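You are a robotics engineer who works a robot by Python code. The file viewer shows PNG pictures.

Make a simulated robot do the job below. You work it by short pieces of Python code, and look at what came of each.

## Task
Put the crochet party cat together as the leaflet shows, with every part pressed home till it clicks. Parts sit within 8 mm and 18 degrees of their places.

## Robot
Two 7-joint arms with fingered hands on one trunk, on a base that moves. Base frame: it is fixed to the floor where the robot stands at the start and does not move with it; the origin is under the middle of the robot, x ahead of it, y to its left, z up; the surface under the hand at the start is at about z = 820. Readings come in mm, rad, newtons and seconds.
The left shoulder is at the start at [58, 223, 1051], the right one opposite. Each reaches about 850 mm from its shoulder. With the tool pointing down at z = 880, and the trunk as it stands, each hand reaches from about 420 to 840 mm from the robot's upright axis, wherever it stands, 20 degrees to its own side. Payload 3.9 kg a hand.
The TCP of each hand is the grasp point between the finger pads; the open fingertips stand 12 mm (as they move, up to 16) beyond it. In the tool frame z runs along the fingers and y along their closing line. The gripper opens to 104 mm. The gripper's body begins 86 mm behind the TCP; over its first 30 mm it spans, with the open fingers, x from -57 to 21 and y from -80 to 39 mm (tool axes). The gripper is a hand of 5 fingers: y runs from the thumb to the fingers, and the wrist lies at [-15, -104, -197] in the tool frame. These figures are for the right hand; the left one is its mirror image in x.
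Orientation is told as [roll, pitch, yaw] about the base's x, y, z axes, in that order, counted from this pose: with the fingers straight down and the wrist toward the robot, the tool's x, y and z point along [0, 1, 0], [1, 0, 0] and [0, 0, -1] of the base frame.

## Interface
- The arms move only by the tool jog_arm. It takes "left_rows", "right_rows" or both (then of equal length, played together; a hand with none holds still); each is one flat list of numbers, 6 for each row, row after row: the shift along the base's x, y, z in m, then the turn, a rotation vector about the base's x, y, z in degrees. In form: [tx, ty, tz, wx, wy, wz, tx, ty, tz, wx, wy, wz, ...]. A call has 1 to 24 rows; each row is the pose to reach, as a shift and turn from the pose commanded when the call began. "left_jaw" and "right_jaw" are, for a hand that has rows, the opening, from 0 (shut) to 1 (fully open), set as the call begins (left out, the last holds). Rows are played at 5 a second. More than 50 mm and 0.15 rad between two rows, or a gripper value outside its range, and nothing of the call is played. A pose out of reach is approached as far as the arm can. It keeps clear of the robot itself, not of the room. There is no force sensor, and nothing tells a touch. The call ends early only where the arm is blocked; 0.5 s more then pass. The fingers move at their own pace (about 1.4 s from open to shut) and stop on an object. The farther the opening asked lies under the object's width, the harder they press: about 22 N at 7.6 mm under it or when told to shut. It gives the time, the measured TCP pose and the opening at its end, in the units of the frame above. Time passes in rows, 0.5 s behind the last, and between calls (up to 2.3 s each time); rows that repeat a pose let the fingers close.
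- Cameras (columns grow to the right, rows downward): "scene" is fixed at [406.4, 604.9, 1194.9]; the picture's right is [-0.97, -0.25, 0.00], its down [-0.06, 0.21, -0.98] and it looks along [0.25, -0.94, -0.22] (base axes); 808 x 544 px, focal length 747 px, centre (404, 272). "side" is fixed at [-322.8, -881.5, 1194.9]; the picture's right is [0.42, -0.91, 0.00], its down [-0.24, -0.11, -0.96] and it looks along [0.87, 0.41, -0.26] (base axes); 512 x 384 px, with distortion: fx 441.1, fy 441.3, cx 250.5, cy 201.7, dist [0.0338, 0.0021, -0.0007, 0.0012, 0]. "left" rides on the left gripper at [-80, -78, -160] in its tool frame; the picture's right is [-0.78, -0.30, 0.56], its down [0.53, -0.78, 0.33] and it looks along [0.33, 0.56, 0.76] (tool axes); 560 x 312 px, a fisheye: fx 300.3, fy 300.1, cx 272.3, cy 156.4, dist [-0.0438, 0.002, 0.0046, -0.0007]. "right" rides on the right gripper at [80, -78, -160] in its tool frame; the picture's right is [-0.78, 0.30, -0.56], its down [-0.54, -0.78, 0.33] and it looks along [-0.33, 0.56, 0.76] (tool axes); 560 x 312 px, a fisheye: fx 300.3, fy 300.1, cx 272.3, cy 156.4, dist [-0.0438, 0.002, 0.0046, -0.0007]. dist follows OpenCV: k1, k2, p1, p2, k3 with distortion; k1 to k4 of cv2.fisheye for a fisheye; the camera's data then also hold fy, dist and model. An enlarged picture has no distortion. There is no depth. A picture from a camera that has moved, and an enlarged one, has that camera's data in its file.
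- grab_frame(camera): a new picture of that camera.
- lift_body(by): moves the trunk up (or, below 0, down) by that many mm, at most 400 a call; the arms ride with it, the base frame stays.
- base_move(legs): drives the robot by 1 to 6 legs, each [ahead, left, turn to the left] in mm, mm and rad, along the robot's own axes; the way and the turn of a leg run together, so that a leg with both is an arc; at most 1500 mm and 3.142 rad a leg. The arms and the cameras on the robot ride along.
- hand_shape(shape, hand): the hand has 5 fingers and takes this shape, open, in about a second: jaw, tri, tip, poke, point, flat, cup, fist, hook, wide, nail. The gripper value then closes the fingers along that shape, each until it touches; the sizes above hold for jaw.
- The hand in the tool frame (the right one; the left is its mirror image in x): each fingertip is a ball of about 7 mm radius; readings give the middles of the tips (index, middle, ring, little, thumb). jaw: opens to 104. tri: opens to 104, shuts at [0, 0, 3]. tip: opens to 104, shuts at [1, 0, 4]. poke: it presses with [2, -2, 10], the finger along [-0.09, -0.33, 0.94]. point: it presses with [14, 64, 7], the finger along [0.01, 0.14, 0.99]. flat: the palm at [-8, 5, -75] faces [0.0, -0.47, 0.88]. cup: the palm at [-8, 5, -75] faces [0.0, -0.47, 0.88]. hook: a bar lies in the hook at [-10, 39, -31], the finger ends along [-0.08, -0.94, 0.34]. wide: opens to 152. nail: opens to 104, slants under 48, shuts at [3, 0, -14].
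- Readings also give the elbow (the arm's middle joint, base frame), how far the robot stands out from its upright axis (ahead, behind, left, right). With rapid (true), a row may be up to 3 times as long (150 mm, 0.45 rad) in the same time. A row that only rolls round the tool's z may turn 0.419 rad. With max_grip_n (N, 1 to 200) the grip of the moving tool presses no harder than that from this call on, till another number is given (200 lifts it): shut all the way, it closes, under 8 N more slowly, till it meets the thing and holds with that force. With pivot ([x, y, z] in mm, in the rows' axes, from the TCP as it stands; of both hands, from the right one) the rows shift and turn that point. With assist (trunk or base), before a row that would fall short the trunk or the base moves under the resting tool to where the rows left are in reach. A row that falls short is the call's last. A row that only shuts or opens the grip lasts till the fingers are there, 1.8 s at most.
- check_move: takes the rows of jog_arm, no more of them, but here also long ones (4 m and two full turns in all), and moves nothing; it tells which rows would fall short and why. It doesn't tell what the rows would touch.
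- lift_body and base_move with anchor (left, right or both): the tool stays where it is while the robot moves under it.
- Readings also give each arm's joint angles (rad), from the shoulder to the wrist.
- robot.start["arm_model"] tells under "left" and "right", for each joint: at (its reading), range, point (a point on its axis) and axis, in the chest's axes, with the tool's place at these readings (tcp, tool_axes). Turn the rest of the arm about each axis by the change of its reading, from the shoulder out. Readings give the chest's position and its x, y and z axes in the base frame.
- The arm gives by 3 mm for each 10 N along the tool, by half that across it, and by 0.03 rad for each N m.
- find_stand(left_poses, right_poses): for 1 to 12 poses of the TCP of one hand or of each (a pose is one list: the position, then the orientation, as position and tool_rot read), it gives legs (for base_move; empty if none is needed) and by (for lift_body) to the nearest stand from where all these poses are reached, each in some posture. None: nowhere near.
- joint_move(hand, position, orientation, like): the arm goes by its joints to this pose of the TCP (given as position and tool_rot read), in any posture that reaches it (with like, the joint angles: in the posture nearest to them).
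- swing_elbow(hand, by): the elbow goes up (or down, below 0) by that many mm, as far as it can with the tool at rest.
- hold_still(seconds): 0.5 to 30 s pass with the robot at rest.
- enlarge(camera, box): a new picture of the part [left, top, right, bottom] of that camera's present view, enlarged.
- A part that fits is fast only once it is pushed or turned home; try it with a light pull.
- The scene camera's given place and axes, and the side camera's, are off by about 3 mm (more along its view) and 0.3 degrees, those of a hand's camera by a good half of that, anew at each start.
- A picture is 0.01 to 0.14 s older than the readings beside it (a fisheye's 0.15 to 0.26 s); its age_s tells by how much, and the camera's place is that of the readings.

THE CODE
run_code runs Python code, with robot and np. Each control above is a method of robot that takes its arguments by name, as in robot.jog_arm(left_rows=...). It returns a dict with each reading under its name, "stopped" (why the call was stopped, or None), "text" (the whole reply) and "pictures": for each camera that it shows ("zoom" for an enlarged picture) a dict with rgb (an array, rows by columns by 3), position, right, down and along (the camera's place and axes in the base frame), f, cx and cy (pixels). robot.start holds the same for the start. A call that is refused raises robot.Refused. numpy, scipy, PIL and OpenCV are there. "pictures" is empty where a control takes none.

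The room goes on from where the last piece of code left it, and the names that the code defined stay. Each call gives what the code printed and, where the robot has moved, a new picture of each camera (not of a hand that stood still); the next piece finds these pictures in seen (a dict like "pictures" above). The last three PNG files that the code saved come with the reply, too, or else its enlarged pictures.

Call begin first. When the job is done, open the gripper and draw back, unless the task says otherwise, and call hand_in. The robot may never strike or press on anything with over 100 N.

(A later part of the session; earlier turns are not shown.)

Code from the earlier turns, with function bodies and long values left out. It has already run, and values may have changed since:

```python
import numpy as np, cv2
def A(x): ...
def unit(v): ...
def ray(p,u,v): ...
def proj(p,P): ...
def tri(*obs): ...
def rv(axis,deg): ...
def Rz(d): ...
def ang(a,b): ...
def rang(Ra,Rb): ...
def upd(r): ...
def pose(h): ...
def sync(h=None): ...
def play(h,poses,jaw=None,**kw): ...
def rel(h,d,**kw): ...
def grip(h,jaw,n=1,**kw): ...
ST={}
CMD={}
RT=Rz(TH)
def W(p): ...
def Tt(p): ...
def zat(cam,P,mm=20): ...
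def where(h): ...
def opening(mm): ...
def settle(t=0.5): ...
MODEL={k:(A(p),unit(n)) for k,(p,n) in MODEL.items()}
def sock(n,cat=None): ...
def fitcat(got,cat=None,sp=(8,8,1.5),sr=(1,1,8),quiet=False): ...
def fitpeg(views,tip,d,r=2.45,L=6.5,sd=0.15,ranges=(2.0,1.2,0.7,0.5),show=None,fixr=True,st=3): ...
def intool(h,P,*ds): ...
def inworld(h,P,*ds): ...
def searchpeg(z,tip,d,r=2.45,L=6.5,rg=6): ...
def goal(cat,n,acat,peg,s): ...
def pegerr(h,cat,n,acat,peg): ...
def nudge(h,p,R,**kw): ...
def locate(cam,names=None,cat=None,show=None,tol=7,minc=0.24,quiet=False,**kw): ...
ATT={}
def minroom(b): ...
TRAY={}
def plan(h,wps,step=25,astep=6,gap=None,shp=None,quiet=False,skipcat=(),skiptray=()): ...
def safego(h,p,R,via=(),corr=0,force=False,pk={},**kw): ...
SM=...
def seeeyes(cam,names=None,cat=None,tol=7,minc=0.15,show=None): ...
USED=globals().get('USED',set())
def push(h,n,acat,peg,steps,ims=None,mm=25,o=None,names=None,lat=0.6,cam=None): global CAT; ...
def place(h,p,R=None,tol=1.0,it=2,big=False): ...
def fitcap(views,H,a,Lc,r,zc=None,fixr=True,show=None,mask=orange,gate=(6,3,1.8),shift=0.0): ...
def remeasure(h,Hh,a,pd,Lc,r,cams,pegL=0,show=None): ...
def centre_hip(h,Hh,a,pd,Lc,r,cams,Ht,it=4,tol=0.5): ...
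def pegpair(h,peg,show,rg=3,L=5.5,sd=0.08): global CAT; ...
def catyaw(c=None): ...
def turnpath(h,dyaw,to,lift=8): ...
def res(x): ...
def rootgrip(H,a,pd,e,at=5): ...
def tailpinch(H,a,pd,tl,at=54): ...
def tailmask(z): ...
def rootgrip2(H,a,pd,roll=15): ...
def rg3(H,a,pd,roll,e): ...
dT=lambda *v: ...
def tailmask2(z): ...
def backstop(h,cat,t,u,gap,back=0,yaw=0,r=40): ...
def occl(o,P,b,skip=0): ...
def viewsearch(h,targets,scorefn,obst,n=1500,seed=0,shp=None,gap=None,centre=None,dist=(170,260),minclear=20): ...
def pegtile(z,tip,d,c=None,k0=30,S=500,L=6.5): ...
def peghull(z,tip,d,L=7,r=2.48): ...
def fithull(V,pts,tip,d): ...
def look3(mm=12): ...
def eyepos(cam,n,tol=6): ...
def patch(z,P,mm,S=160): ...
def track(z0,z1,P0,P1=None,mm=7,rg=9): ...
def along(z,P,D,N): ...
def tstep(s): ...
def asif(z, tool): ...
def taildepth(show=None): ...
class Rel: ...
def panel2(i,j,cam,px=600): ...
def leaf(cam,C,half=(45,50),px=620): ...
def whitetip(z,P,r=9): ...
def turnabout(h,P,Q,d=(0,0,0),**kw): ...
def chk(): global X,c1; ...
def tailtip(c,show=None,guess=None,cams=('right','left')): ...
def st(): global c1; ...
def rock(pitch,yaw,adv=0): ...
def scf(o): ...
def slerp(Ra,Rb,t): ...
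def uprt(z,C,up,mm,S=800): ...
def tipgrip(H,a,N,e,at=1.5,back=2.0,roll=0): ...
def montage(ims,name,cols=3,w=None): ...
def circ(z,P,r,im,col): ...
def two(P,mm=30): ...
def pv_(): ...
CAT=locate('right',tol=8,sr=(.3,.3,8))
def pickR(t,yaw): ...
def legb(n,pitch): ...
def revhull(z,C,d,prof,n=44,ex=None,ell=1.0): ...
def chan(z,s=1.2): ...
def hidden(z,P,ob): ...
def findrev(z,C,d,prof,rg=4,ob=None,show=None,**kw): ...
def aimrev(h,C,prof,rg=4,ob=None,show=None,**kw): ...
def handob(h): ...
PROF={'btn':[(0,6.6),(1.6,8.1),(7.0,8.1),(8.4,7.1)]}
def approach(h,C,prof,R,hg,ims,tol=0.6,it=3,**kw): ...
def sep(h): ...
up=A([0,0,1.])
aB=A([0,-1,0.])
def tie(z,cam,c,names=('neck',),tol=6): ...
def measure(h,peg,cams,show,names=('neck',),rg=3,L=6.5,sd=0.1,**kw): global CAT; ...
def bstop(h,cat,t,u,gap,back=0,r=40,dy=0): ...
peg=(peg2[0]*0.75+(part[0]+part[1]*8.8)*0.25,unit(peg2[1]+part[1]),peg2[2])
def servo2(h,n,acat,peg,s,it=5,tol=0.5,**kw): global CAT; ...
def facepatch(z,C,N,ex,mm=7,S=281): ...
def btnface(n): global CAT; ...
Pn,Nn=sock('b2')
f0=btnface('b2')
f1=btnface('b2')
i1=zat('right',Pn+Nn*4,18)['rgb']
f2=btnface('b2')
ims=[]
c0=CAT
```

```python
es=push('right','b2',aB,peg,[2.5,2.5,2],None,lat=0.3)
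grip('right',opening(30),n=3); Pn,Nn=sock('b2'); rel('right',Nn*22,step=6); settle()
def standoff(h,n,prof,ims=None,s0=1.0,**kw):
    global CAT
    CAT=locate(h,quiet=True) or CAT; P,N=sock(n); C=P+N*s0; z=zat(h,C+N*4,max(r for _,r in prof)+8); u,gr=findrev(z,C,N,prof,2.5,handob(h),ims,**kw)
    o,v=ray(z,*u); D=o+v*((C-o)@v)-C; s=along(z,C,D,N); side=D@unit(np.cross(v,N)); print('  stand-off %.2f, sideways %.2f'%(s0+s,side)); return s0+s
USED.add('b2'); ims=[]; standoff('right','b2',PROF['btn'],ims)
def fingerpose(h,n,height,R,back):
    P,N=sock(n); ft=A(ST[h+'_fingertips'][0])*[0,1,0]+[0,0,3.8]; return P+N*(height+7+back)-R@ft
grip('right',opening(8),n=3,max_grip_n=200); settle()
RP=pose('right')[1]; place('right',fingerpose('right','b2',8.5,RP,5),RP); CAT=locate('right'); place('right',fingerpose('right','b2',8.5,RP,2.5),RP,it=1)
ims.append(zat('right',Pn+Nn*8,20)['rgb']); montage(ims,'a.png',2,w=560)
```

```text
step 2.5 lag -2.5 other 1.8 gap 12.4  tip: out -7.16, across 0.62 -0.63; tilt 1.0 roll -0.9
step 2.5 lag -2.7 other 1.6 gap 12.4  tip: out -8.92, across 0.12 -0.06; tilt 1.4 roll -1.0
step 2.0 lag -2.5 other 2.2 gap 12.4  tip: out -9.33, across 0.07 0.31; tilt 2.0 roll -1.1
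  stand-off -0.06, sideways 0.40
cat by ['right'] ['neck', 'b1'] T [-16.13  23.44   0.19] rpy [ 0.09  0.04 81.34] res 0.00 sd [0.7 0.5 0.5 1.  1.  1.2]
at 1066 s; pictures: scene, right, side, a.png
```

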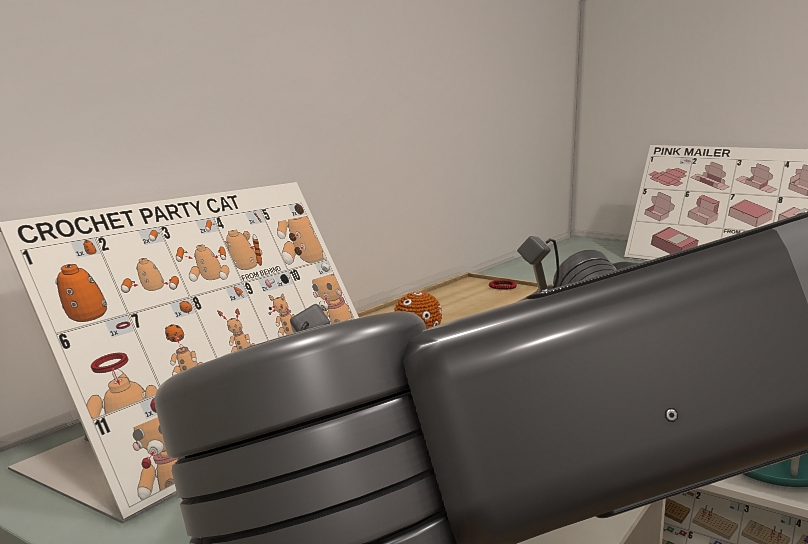

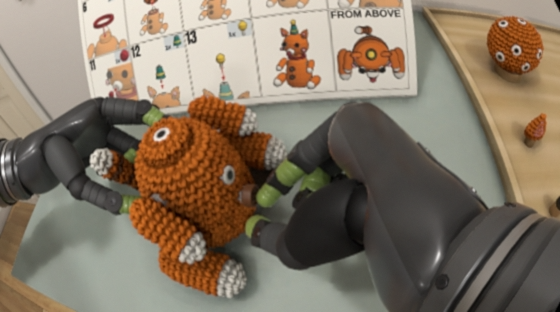

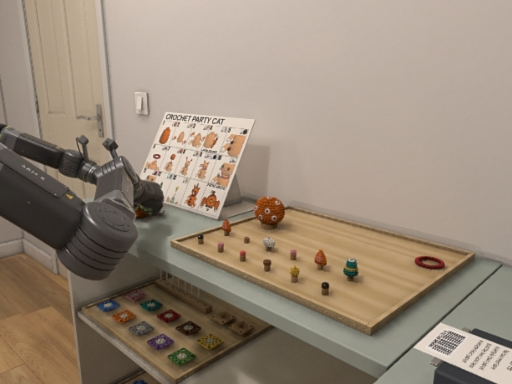

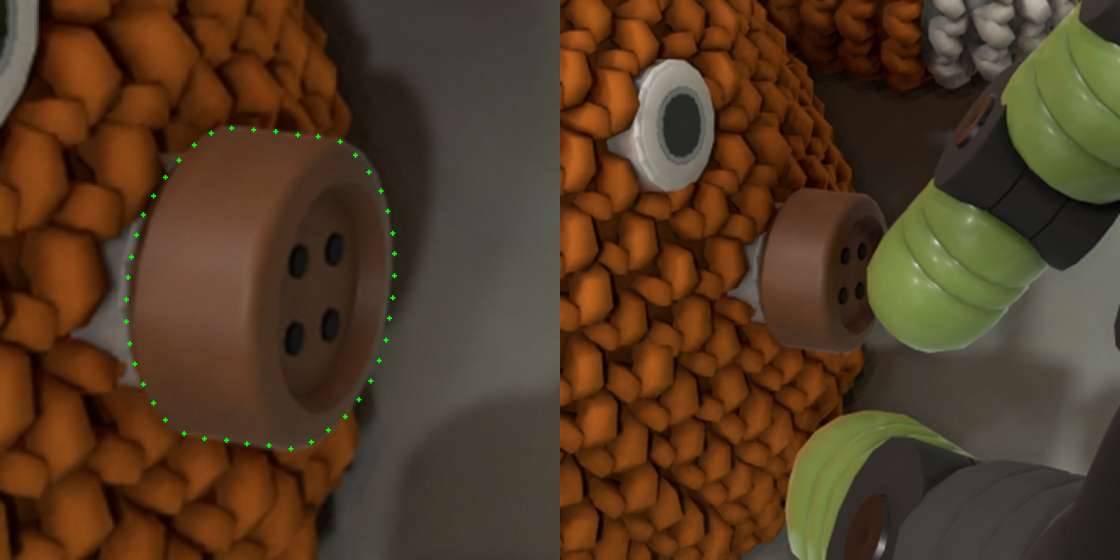

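```python
def press(h,n,steps,dither=1.5):
    global CAT
    o='left' if h=='right' else 'right'; P,N=sock(n); sync()
    for s in steps:
        rel(h,-N*s,step=2.5); settle(); lag=(pose(h)[0]-CMD[h][0])@N; print('  press %.1f lag %.1f other %.1f'%(s,lag,-(pose(o)[0]-CMD[o][0])@N))
        if lag>5: break
    if dither:
        p,R=CMD[h]; e1=unit(np.cross(N,[0.1,0.1,1])); e2=np.cross(N,e1)
        play(h,[(p+(e1*np.cos(t)+e2*np.sin(t))*dither,R) for t in np.linspace(0,2*np.pi,7)]+[(p,R)])
press('right','b2',[3,2.5,2.5,2,2])
rel('right',Nn*22,step=5); settle(); ims=[]; standoff('right','b2',PROF['btn'],ims)
def regrip(h,n,peg,acat,depth,gap=30,back=1.5):
    global CAT
    grip(h,opening(gap),n=3); p,R=goal(CAT,n,acat,peg,-depth+back); P,N=sock(n)
    place(h,p+N*10,R,it=0); CAT=locate(h,quiet=True) or CAT; p,R=goal(CAT,n,acat,peg,-depth+back); place(h,p,R,it=1)
    grip(h,0.0,n=4,max_grip_n=3); grip(h,0.0,n=1,max_grip_n=7); settle(); print('sep',sep(h))
regrip('right','b2',peg,aB,9.2); sync(); CAT=locate('right',quiet=True); c0=CAT; pegerr('right',CAT,'b2',aB,peg)
es=push('right','b2',aB,peg,[-2.5,-2.5,-2],ims,mm=14,lat=0.0); print(Tt(CAT[0])-Tt(c0[0]))
montage(ims,'a.png',4,w=450)
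```

```text
press 3.0 lag 0.6 other -1.2
  press 2.5 lag 0.5 other -0.6
  press 2.5 lag 1.1 other 1.2
  press 2.0 lag 3.4 other 1.8
  press 2.0 lag 5.2 other 1.8
  stand-off -0.11, sideways -0.05
sep 26.5
  tip: out -6.96, across 1.81 1.27; tilt 1.8 roll -0.0
step -2.5 lag -0.6 other 0.4 gap 8.1  tip: out -6.11, across 1.94 1.06; tilt 2.2 roll 0.0
step -2.5 lag 0.7 other 0.5 gap 3.5  tip: out -1.13, across 4.61 0.07; tilt 3.8 roll 0.3
step -2.0 lag 0.0 other 0.3 gap 0.0  tip: out 0.99, across 4.02 -0.09; tilt 3.3 roll 0.2
[-1.09  1.19 -0.  ]
at 1089 s; pictures: scene, right, side, a.png
```

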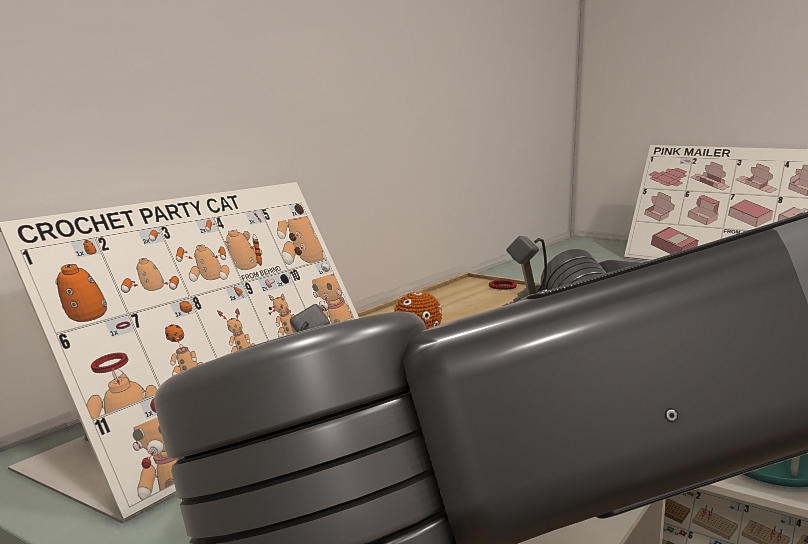

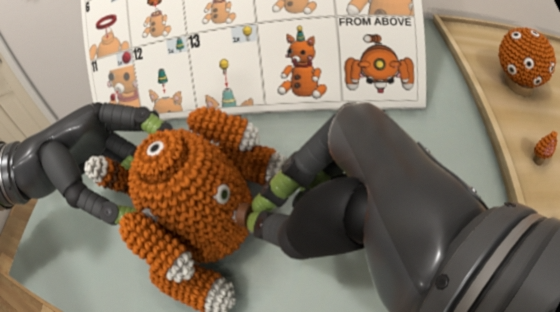

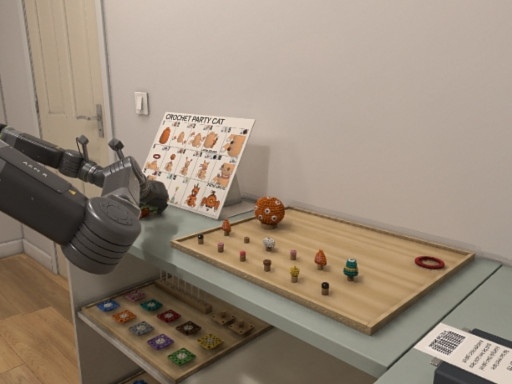

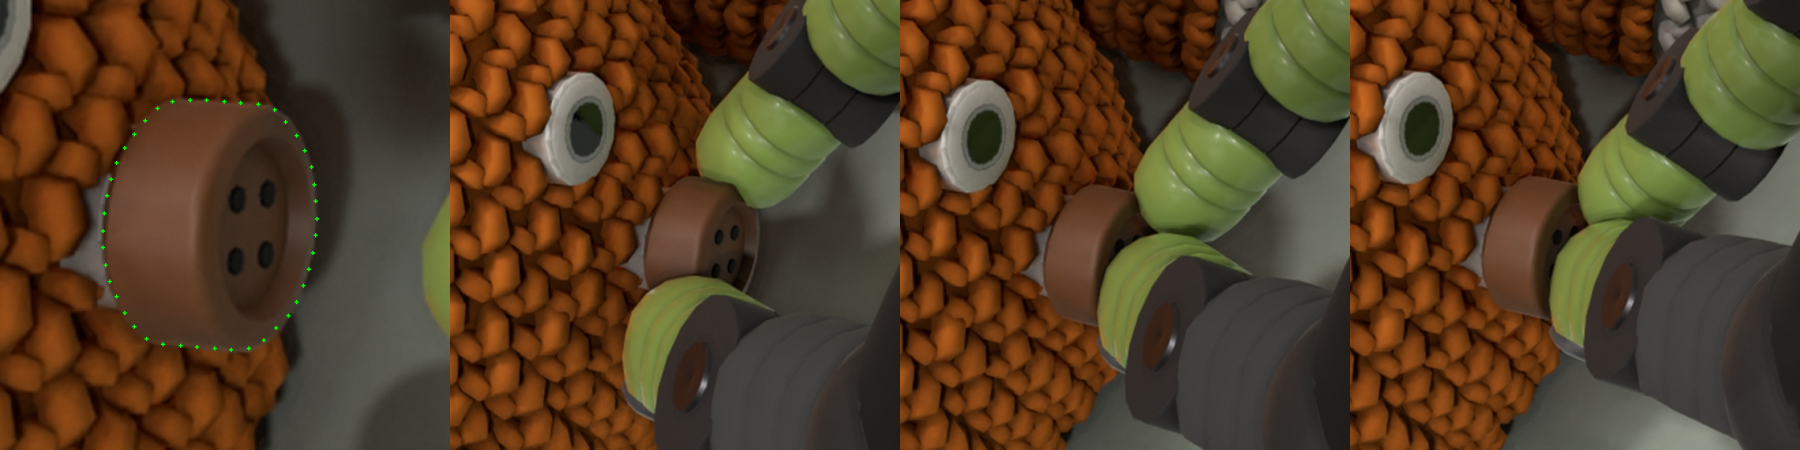

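```python
def regrip(h,n,peg,acat,depth,gap=30,back=0.0,f=7):
    global CAT
    grip(h,opening(gap),n=3); p,R=goal(CAT,n,acat,peg,-depth+back); P,N=sock(n)
    servo2(h,n,acat,peg,-depth+back,it=3,tol=0.8)
    grip(h,0.0,n=4,max_grip_n=3); grip(h,0.0,n=1,max_grip_n=f); settle(); print('sep',sep(h))
rel('right',Nn*2); regrip('right','b2',peg,aB,9.0); sync(); CAT=locate('right',quiet=True); c0=CAT; pegerr('right',CAT,'b2',aB,peg); ims=[zat('right',sock('b2')[0]+Nn*4,14)['rgb']]
es=push('right','b2',aB,peg,[-2.5,-2.5,-2],ims,mm=14,lat=0.0); print(Tt(CAT[0])-Tt(c0[0]))
montage(ims,'a.png',4,w=450)
```

```text
tip: out 2.01, across 3.29 0.37; tilt 3.1 roll 0.2
  tip: out -8.79, across 0.07 -0.90; tilt 0.3 roll 0.2
  tip: out -9.51, across 1.16 -1.19; tilt 0.5 roll 0.3
  tip: out -9.89, across -1.05 0.14; tilt 0.2 roll 0.2
sep 26.5
right sees only ['neck']
Traceback (most recent call last):
  File "code198", line 6, in <module>
    rel('right',Nn*2); regrip('right','b2',peg,aB,9.0); sync(); CAT=locate('right',quiet=True); c0=CAT; pegerr('right',CAT,'b2',aB,peg); ims=[zat('right',sock('b2')[0]+Nn*4,14)['rgb']]
                                                                                                        ~~~~~~^^^^^^^^^^^^^^^^^^^^^^^^^
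TypeError: cannot unpack non-iterable NoneType object
at 1102 s; pictures: scene, right, side, 2935_zoom.png, 2939_zoom.png, 2940_zoom.png
```

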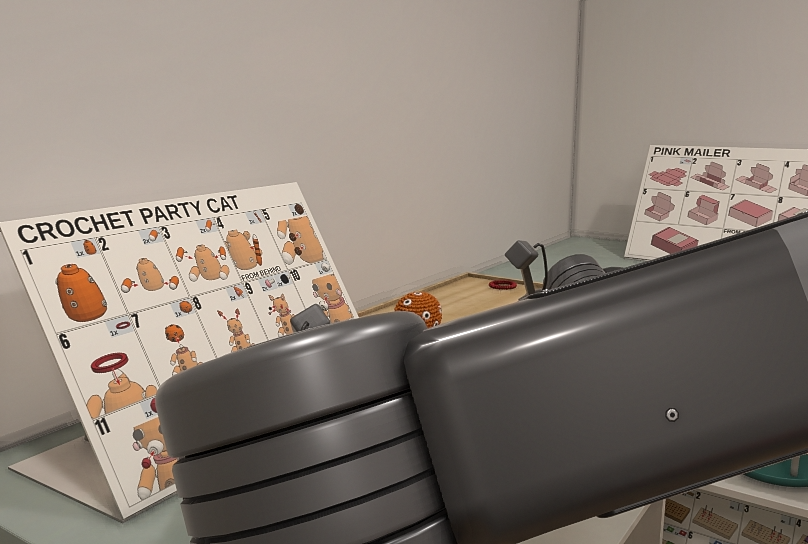

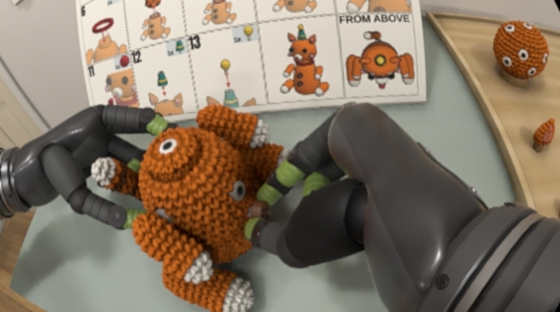

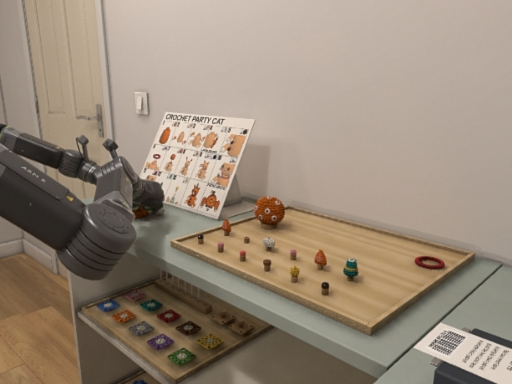

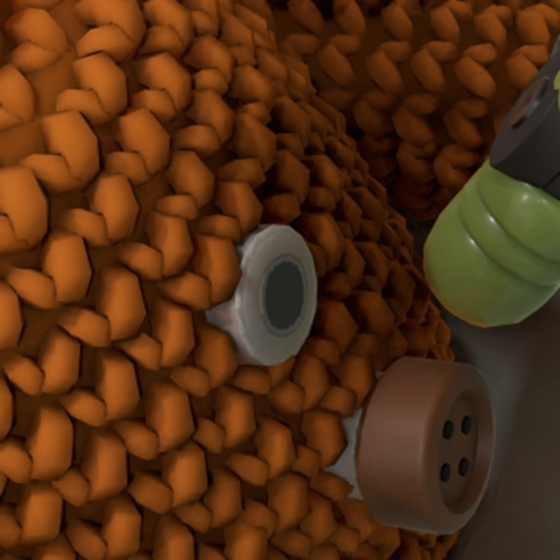

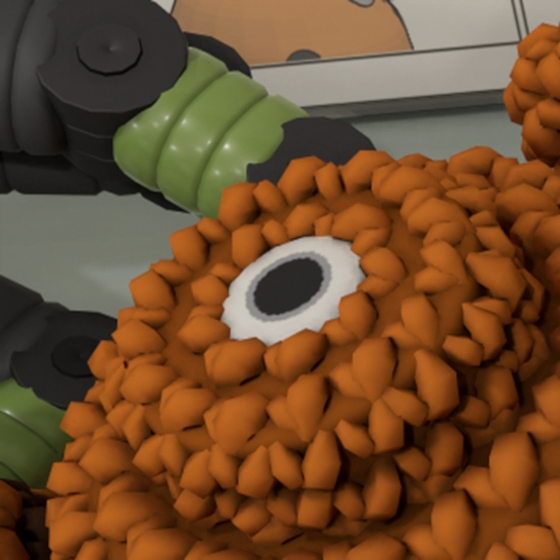

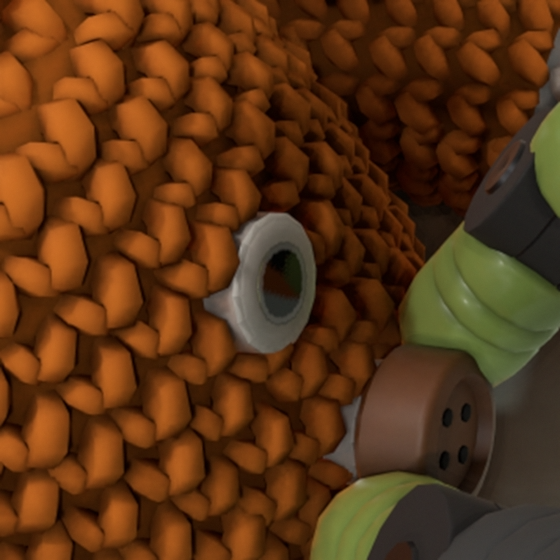

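```python
src=open('lib18.py').read().split('def seeeyes')[0].replace("dk=(mx+2*(mx-mn)).astype(np.float32)","dk=(mx+2*(mx-mn)).astype(np.float32) if mode==0 else (0.6*mn+0.4*mx).astype(np.float32)").replace("def finddisc(z,P,tol=6,N=None):","def _finddisc(z,P,tol=6,N=None,mode=0):")
src+='''
def finddisc(z,P,tol=6,N=None):
    c=_finddisc(z,P,tol,N,0)
    return c if c is not None else _finddisc(z,P,min(tol,4),N,1)
'''
open('lib21.py','w').write(src); exec(src)
CAT=(W([-16.1,24.5,0]),RT@Rz(81)); CAT=locate('right',sr=(.4,.4,3)) or CAT; c0=CAT; pegerr('right',CAT,'b2',aB,peg); ims=[zat('right',sock('b2')[0]+Nn*4,14)['rgb']]
es=push('right','b2',aB,peg,[-2.5,-2.5,-2],ims,mm=14,lat=0.0); print(Tt(CAT[0])-Tt(c0[0]))
montage(ims,'a.png',4,w=450)
```

```text
cat by ['right'] ['neck', 'b1'] T [-16.67  24.75  -0.59] rpy [ 0.04 -0.05 78.6 ] res 0.00 sd [0.4 0.2 0.3 0.4 0.4 0.5]
  tip: out -8.67, across -0.19 0.09; tilt 0.3 roll 0.2
step -2.5 lag -2.3 other 0.4 gap 5.9  tip: out -8.71, across -0.09 0.10; tilt 0.2 roll 0.2
step -2.5 lag -0.7 other 0.0 gap 5.9  tip: out -8.76, across -0.03 0.46; tilt 0.6 roll -0.0
step -2.0 lag -1.1 other 0.2 gap 5.9  tip: out -8.97, across 0.30 0.05; tilt 0.4 roll 0.1
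[-2.32 -5.92 -0.18]
at 1106 s; pictures: scene, right, side, a.png
```

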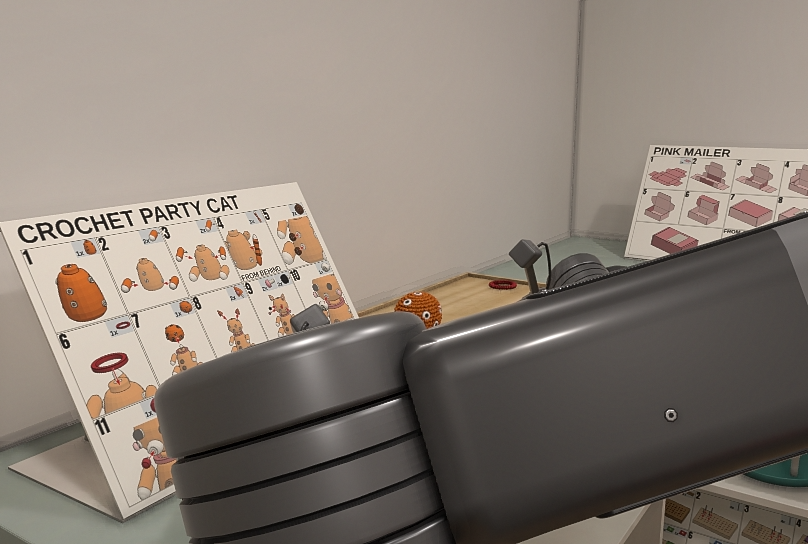

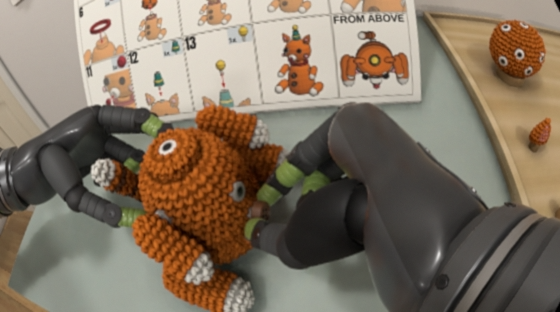

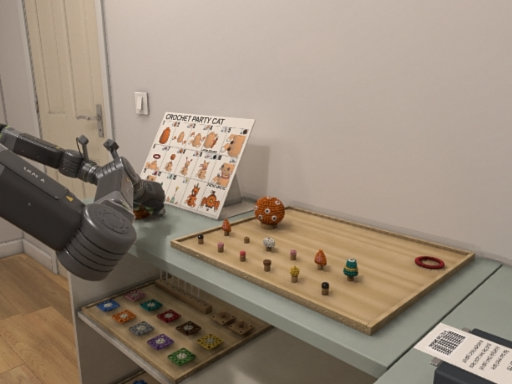

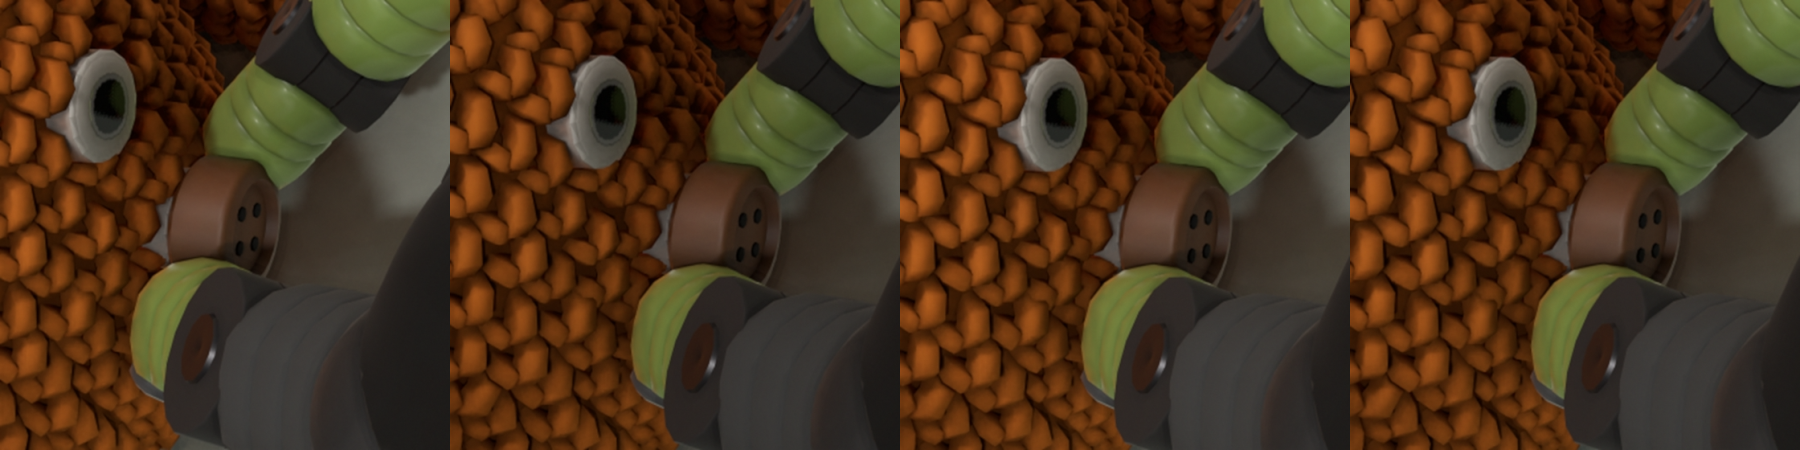

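```python
Pn,Nn=sock('b2'); rel('right',-Nn*4.5,step=3); settle()
f0=btnface('b2'); grip('right',0.0,n=1,max_grip_n=3); Pn,Nn=sock('b2')
turnabout('right',Pn,rv(Nn,12),astep=3); settle(); f1=btnface('b2')
grip('right',opening(30),n=3); rel('right',Nn*25,step=8); settle(); f2=btnface('b2'); print(Tt(CAT[0]),catyaw())
ATT['b2']=[(MODEL['b2'][0]+MODEL['b2'][1]*2,MODEL['b2'][0]+MODEL['b2'][1]*2,8,'b2')]
montage([f0,f1,f2],'a.png',3)
```

```text
[-17.86  23.8   -0.48] 78.58630740959386
at 1113 s; pictures: scene, right, side, a.png
```

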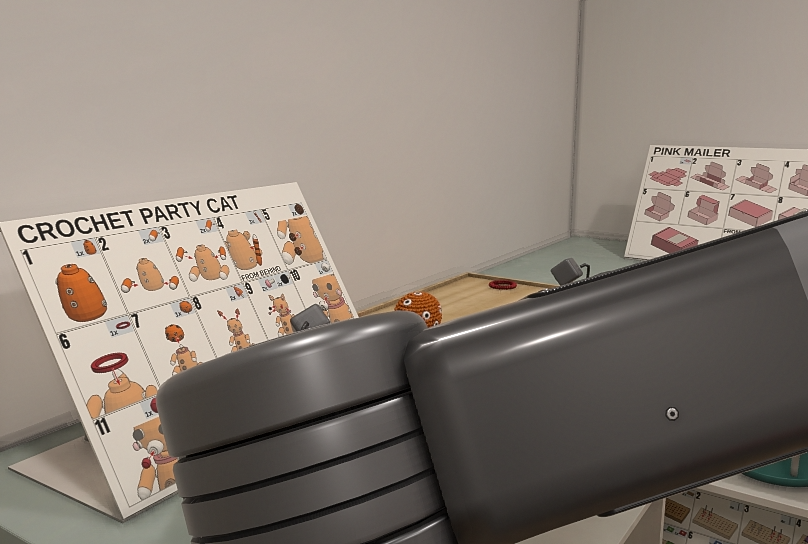

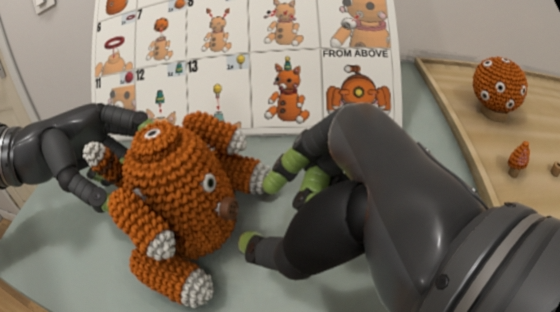

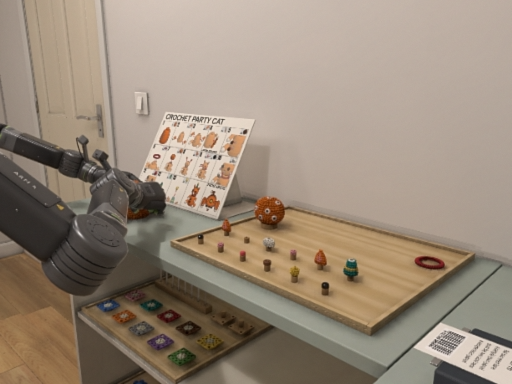

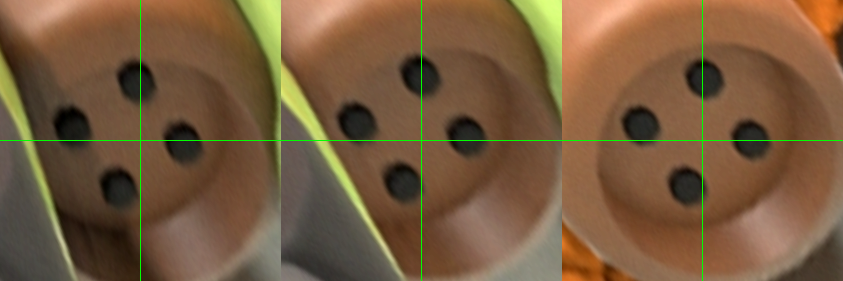

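```python
upd(robot.swing_elbow(hand='left',by=-110)); sync(); where('left')
def survey1(nm,prof,z0=21.0,ims=None,**kw):
    C0=W([*SM[nm],z0]); ob_=[]
    for c in ('scene','side'):
        z=zat(c,C0+[0,0,4],max(r for _,r in prof)+10); u,gr=findrev(z,C0,up,prof,3,None,ims,**kw); ob_.append((z,*u)); print(c,'grown %.2f'%gr,end='; ')
    C,e=tri(*ob_); print(nm,Tt(C).round(2),e.round(2))
    if np.linalg.norm(C-C0)>3 or e.max()>0.6: print('  (doubtful; using the nominal place)'); return C0
    return C
def overtray(nm,R,gap=34,hg=25,d=45):
    G=W([*SM[nm],hg]); p,Rc=pose('right'); grip('right',opening(gap)); P=G-R[:,2]*d
    via=[(p-Rc[:,2]*45+[0,0,15],Rc),(W([0,-220,150]),slerp(Rc,R,0.6)),(P+[0,0,55],R)]
    safego('right',P,R,via=via,step=32)
def pick(nm,prof,R,hg,C,ims,f=10,lift=20,**kw):
    plan('right',[(C+[0,0,hg]-R[:,2]*3.5,R)],skiptray=(nm,))
    C1=approach('right',C,prof,R,hg,None,**kw)
    grip('right',0.0,n=4,max_grip_n=3); grip('right',0.0,n=1,max_grip_n=f); settle(); s0=sep('right')
    C2=aimrev('right',C1,prof,2.5,handob('right'),ims,**kw); part=intool('right',C2,-up,RT@A([1,0,0.]))
    sync('right'); rel('right',[0,0,6],step=3); rel('right',[0,0,lift-6],step=5); settle(); print('sep',s0,sep('right')); TRAY.pop(nm,None)
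    Cw,dw,aw=inworld('right',*part); z=zat('right',Cw,max(r for _,r in prof)+10); u,gr=findrev(z,Cw,-dw,prof,3,handob('right'),ims,**kw); print('slip mm',((u-proj(z,Cw))/(z['f']/np.linalg.norm(Cw-z['position']))).round(2))
    ims.append(z['rgb']); return part
Rk=pickR(35,0); ims=[]
C=survey1('btn1',PROF['btn'],21.0,ims)
overtray('btn1',Rk); part=pick('btn1',PROF['btn'],Rk,4.8,C,ims)
montage(ims,'a.png',5,w=380)
```

```text
left T [-6.9 61.9 48.4] gap 49.2 cmd err [0. 0. 0.] 0.0 elbow [-315.  430.  227.] q [1.169, 0.829, -1.518, 1.48, -0.581, 0.326, 3.002]
scene grown -0.01; side grown 0.00; btn1 [ -30.95 -499.71   22.34] [0.66 0.66]
  (doubtful; using the nominal place)
right plan: err 0.0 margin 0.46 q6 -0.75 {'cat': (34.8, 'tht', 'b2'), 'tray': (32.5, 'f0t', 'btn1')} elbow [-396. -529.  244.]
right plan: err 0.0 margin 0.75 q6 -1.20 {'table': (10.2, 'f0t'), 'tray': (34.3, 'f0', 'cheek2')} elbow [-402. -535.  244.]
  part moved [1.4 0.2 0.8] grown -0.01
  part moved [ 1.5  1.2 -0.8] grown -0.05
  off in tool [-0.2  0.6  0. ]
  part moved [-1.1 -1.5  1.7] grown -0.02
sep 25.6 25.2
slip mm [-0.1   0.46]
at 1129 s; pictures: scene, right, side, a.png
```

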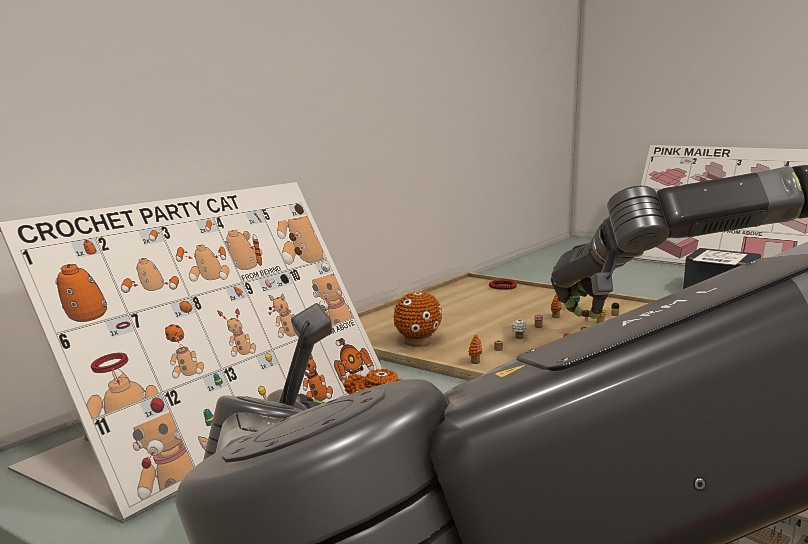

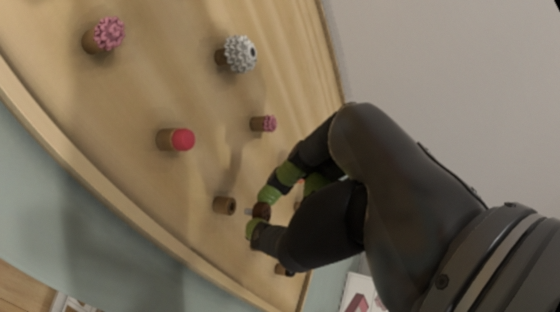

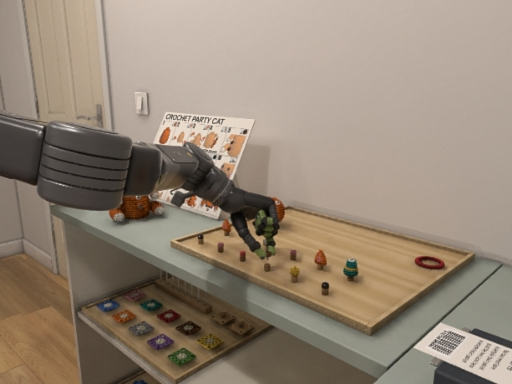

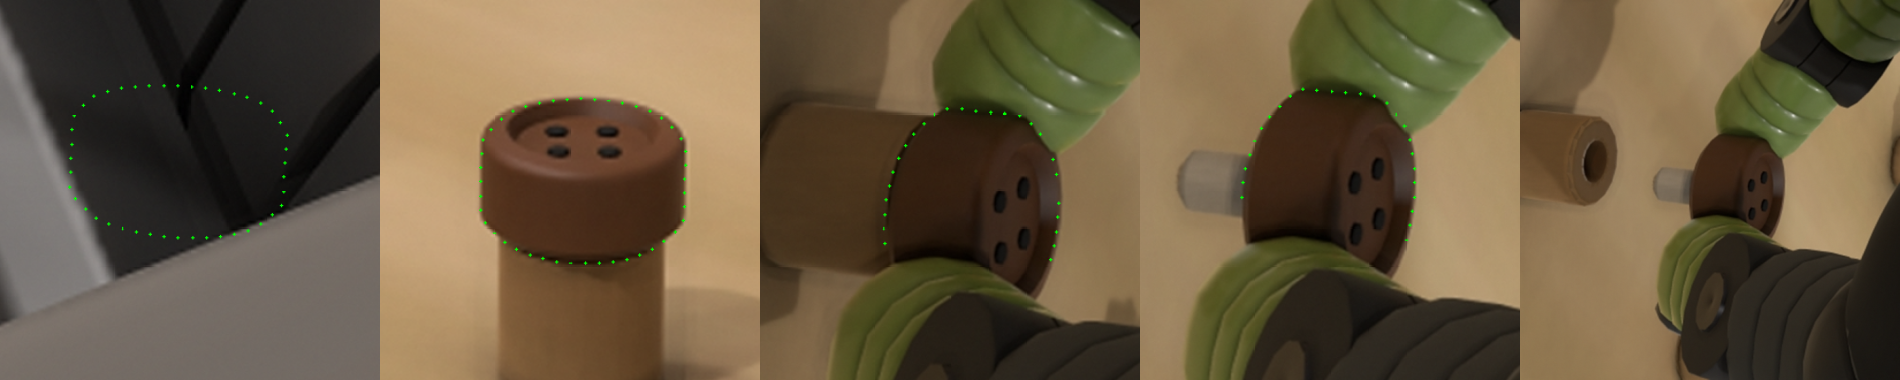

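```python
PEG=[(0,1.58),(1.3,2.48),(9.0,2.48)]
def findpeg2(vs,tp,d,show=None,rg=3,sd=0.06,L=6.0,ob=None):
    us=[]
    for z in vs:
        facing=d@unit(z['position']-tp)>0.1
        if facing: u,_=findrev(z,tp,-d,PEG,rg,None,None)
        else: u=searchpeg(z,tp,d,rg=rg,L=L)
        us.append(u)
    t,e=tri(*[(z,*u) for z,u in zip(vs,us)]); out=fitpeg(vs,t,d,r=2.48,ranges=(0.6,0.45),show=show,sd=sd,L=L)
    print('peg moved',(RT.T@(out[0]-tp)).round(1),'ray miss',e.round(2),'turned %.1f'%ang(out[1],d)); return out[:2]
def measure(h,peg,cams,show,names=('neck',),rg=3,L=6.0,sd=0.06,**kw):
    global CAT
    CAT=locate(h,**kw) or CAT; tp,d,a=inworld(h,*peg); vs=[zat(h,tp,12)]+[tie(zat(c,tp,12),c,CAT,names) for c in cams]; vs=[v for v in vs if v is not None]
    if len(vs)<2: print('one view only'); return peg
    t2,d2=findpeg2(vs,tp,d,show=show,rg=rg,L=L,sd=sd); return intool(h,t2,d2,a)
def bring(n,acat,peg,s=35,dz=8,high=60):
    pG,RG=goal(CAT,n,acat,peg,s); pG=pG+[0,0,dz]; p,R=pose('right')
    safego('right',pG,RG,via=[(p+[0,0,high],R),(W([0,-190,max(150,Tt(pG)[2]+30)]),slerp(R,RG,0.6)),(pG-RG[:,2]*45,RG)],step=28)
peg=(part[0]+part[1]*9.0,part[1],part[2]); bring('b1',aB,peg,35,0); ims=[]
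peg2=measure('right',peg,['left'],ims,sr=(.3,.3,3)); print(peg2[0]-peg[0])
montage(ims,'a.png',2)
```

```text
right plan: err 0.0 margin 0.48 q6 -1.10 {} elbow [-337. -409.  121.]
cat by ['right'] ['neck', 'b1'] T [-18.02  22.83  -0.25] rpy [ 0.03 -0.01 78.28] res 0.00 sd [0.3 0.2 0.4 0.3 0.3 0.4]
peg moved [-0.6 -0.4 -0.9] ray miss [0.03 0.03] turned 2.1
[-1.01 -0.49  0.36]
at 1135 s; pictures: scene, right, side, a.png
```

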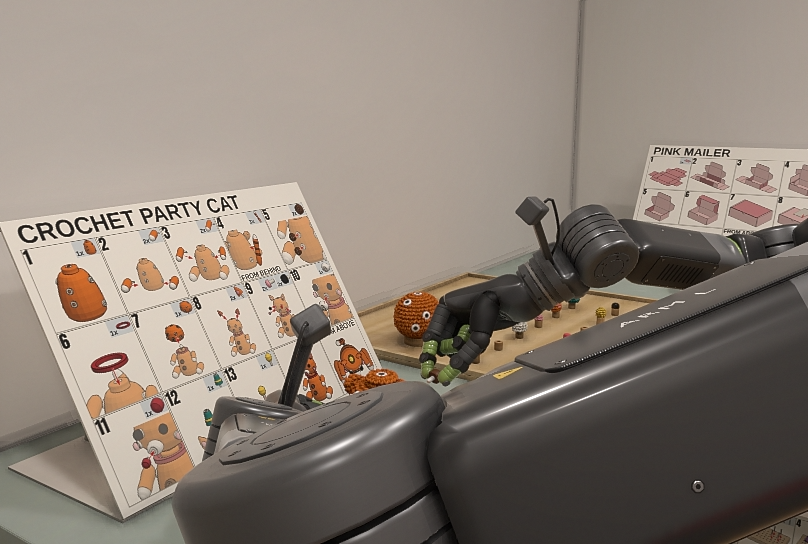

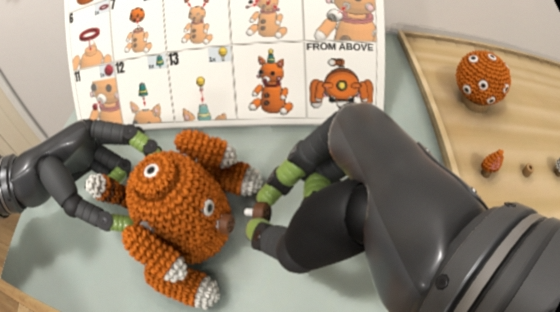

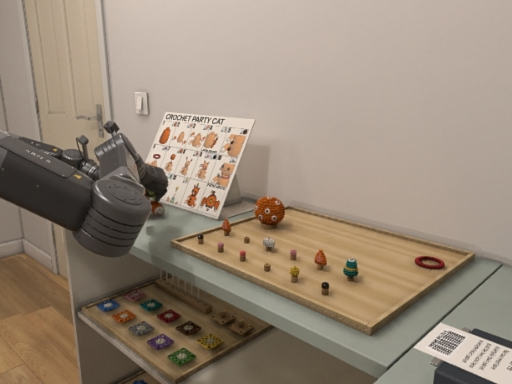

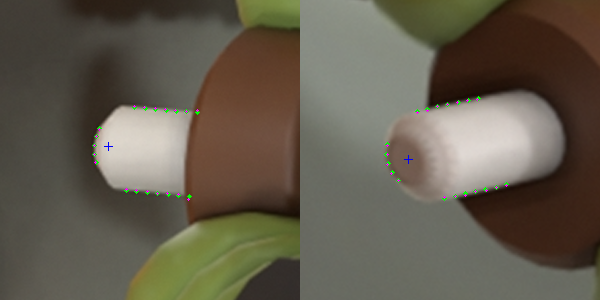

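```python
def relocate(h,names=None,tol=6):
    global CAT
    g=seeeyes(h,names,CAT,tol=tol,minc=0.25)
    if len(g)>=3: c=locate(h,names,quiet=True,tol=tol,sr=(1,1,3))
    elif len(g): c=fitcat(g,CAT,sp=(2,2,1.2),sr=(.25,.25,.6),quiet=True)
    else: c=None
    if c is not None: CAT=c
    return len(g)
def push2(h,n,acat,peg,steps,ims=None,mm=16,lat=0.4,maxlag=5.5):
    o='left' if h=='right' else 'right'; es=[]
    for s in steps:
        P,N=sock(n); t=inworld(h,*peg)[0]; e=(t-P)-N*((t-P)@N); e=e*min(1,1.5/max(1e-6,np.linalg.norm(e)))
        rel(h,-N*s-e*lat*((t-P)@N>-3),step=4); settle(); k=relocate(h); lag=(pose(h)[0]-CMD[h][0])@N
        print('step %.1f lag %.1f other %.1f sep %.1f eyes %d cat %s'%(s,lag,-(pose(o)[0]-CMD[o][0])@N,sep(h),k,Tt(CAT[0]).round(1)),end='')
        es.append(pegerr(h,CAT,n,acat,peg))
        if ims is not None: ims.append(zat(h,inworld(h,*peg)[0]+N*9,mm)['rgb'])
        if s>0 and lag>maxlag: break
    return es
def circle(h,n,r=1.5):
    P,N=sock(n); p,R=CMD[h]; e1=unit(np.cross(N,[0.1,0.1,1])); e2=np.cross(N,e1)
    play(h,[(p+(e1*np.cos(t)+e2*np.sin(t))*r,R) for t in np.linspace(0,2*np.pi,7)]+[(p,R)]); settle()
peg=(peg2[0]*0.8+peg[0]*0.2,peg2[1],peg2[2])
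pG,RG=goal(CAT,'b1',aB,peg,9); place('right',pG,RG,it=0)
servo2('right','b1',aB,peg,4.0,sr=(.3,.3,1)); sync(); ims=[]
push2('right','b1',aB,peg,[2,2,2,2.5,2.5,2.5,2.5,2.5,2],ims)
montage(ims,'a.png',5,w=380)
```

```text
tip: out 10.87, across -0.89 -1.71; tilt 0.4 roll -0.2
  tip: out 3.47, across -0.57 0.73; tilt 0.3 roll -0.2
  tip: out 3.40, across -0.44 0.45; tilt 0.3 roll -0.2
  tip: out 4.43, across 0.13 0.50; tilt 0.4 roll -0.2
  tip: out 3.57, across -0.38 -0.56; tilt 0.4 roll -0.3
  tip: out 4.35, across 0.45 -0.72; tilt 0.4 roll -0.2
step 2.0 lag -2.0 other 0.0 sep 24.4 eyes 2 cat [-17.3  23.3   0.4]  tip: out 2.00, across 0.59 -0.23; tilt 0.4 roll -0.1
step 2.0 lag -0.3 other -0.1 sep 24.4 eyes 1 cat [-18.   21.7  -0.1]  tip: out 0.23, across 0.90 -0.20; tilt 0.4 roll -0.1
step 2.0 lag -0.5 other 0.0 sep 24.4 eyes 1 cat [-17.9  22.7   0.1]  tip: out -1.11, across -0.69 -0.83; tilt 0.4 roll -0.3
step 2.5 lag -0.4 other 0.0 sep 25.3 eyes 1 cat [-17.9  21.6  -0.1]  tip: out -4.51, across 0.01 -1.16; tilt 0.3 roll -0.2
step 2.5 lag -0.6 other 0.1 sep 25.3 eyes 1 cat [-18.8  21.5  -0.3]  tip: out -7.44, across 0.20 -0.70; tilt 0.2 roll -0.2
step 2.5 lag 0.0 other -0.2 sep 23.9 eyes 1 cat [-19.7  21.8  -0.5]  tip: out -9.15, across 0.08 -0.71; tilt 0.2 roll -0.1
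step 2.5 lag -0.6 other 0.6 sep 23.9 eyes 1 cat [-19.   24.4   0.1]  tip: out -9.83, across 0.91 -0.81; tilt 0.4 roll -0.1
step 2.5 lag 0.0 other 0.7 sep 25.0 eyes 1 cat [-18.8  26.    0.5]  tip: out -10.20, across 1.01 -0.86; tilt 0.4 roll -0.2
step 2.0 lag 1.8 other 2.5 sep 25.0 eyes 1 cat [-17.8  25.3   0.6]  tip: out -10.90, across 1.57 -1.42; tilt 0.4 roll -0.2
at 1152 s; pictures: scene, right, side, a.png
```

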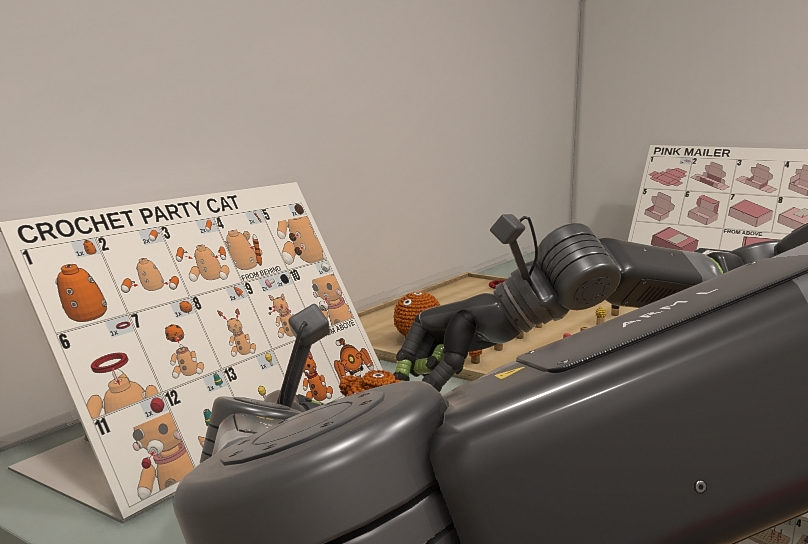

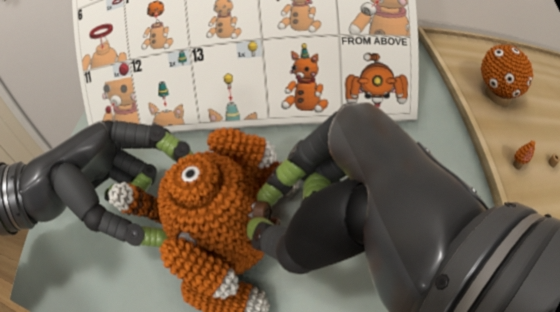

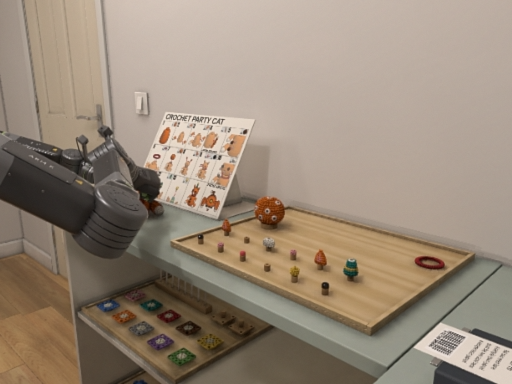

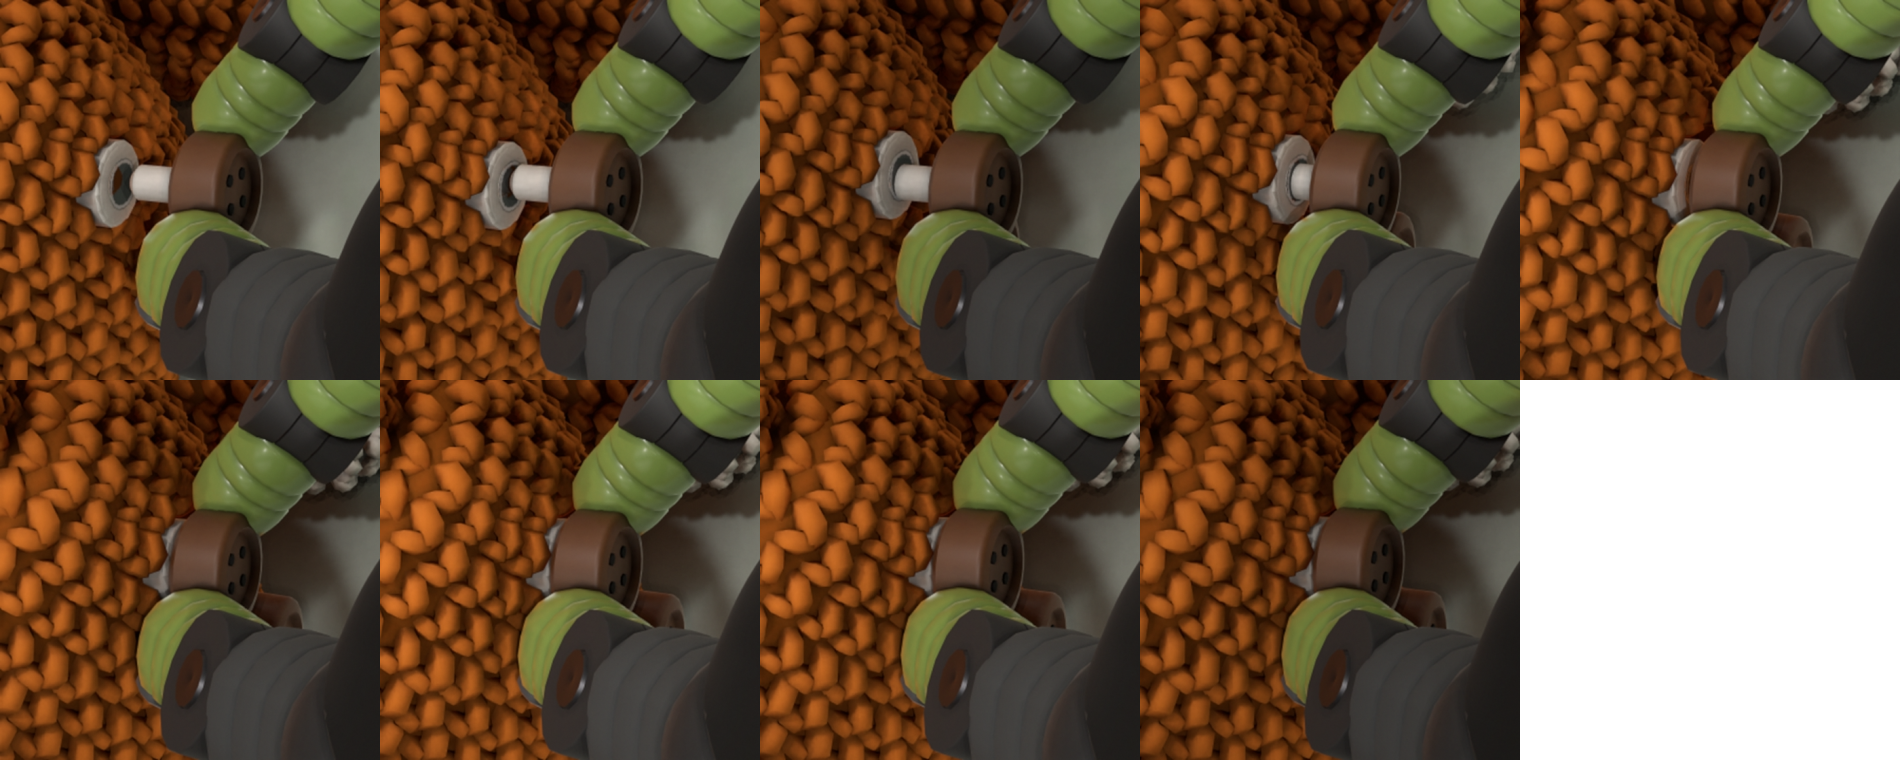

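```python
ims=[]; push2('right','b1',aB,peg,[2],None); circle('right','b1',1.2)
push2('right','b1',aB,peg,[-5,-3,-3,-2.5],ims,mm=14)
def btnface(n):
    relocate('right'); P,N=sock(n); C=P+N*7.3; im=facepatch(zat('right',C,12),C,N,CAT[1]@aB)
    im=np.clip(im*2.0,0,255).astype(np.uint8); cv2.line(im,(140,0),(140,280),(0,255,0),1); cv2.line(im,(0,140),(280,140),(0,255,0),1); return im
Pn,Nn=sock('b1'); rel('right',-Nn*3,step=3); settle()
f0=btnface('b1'); grip('right',0.0,n=1,max_grip_n=3); Pn,Nn=sock('b1')
turnabout('right',Pn,rv(Nn,-12),astep=3); settle(); f1=btnface('b1')
montage(ims+[f0,f1],'a.png',6,w=315)
```

```text
step 2.0 lag 2.7 other 2.9 sep 25.0 eyes 1 cat [-18.7  27.3   0.8]  tip: out -10.32, across 1.09 -0.79; tilt 0.4 roll -0.1
step -5.0 lag -1.3 other 1.8 sep 24.7 eyes 1 cat [-16.5  26.3   1.1]  tip: out -9.92, across 0.33 -1.25; tilt 0.4 roll 0.0
step -3.0 lag -2.2 other 1.6 sep 25.0 eyes 1 cat [-17.5  24.3   0.5]  tip: out -9.75, across 0.14 -1.53; tilt 0.3 roll -0.1
step -3.0 lag -1.8 other 1.6 sep 24.5 eyes 1 cat [-17.9  22.5   0.1]  tip: out -8.02, across -0.04 -0.56; tilt 0.3 roll -0.2
step -2.5 lag -2.4 other 1.6 sep 24.4 eyes 1 cat [-17.7  22.3   0.1]  tip: out -6.32, across 0.51 -0.34; tilt 0.2 roll -0.2
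at 1163 s; pictures: scene, right, side, a.png
```

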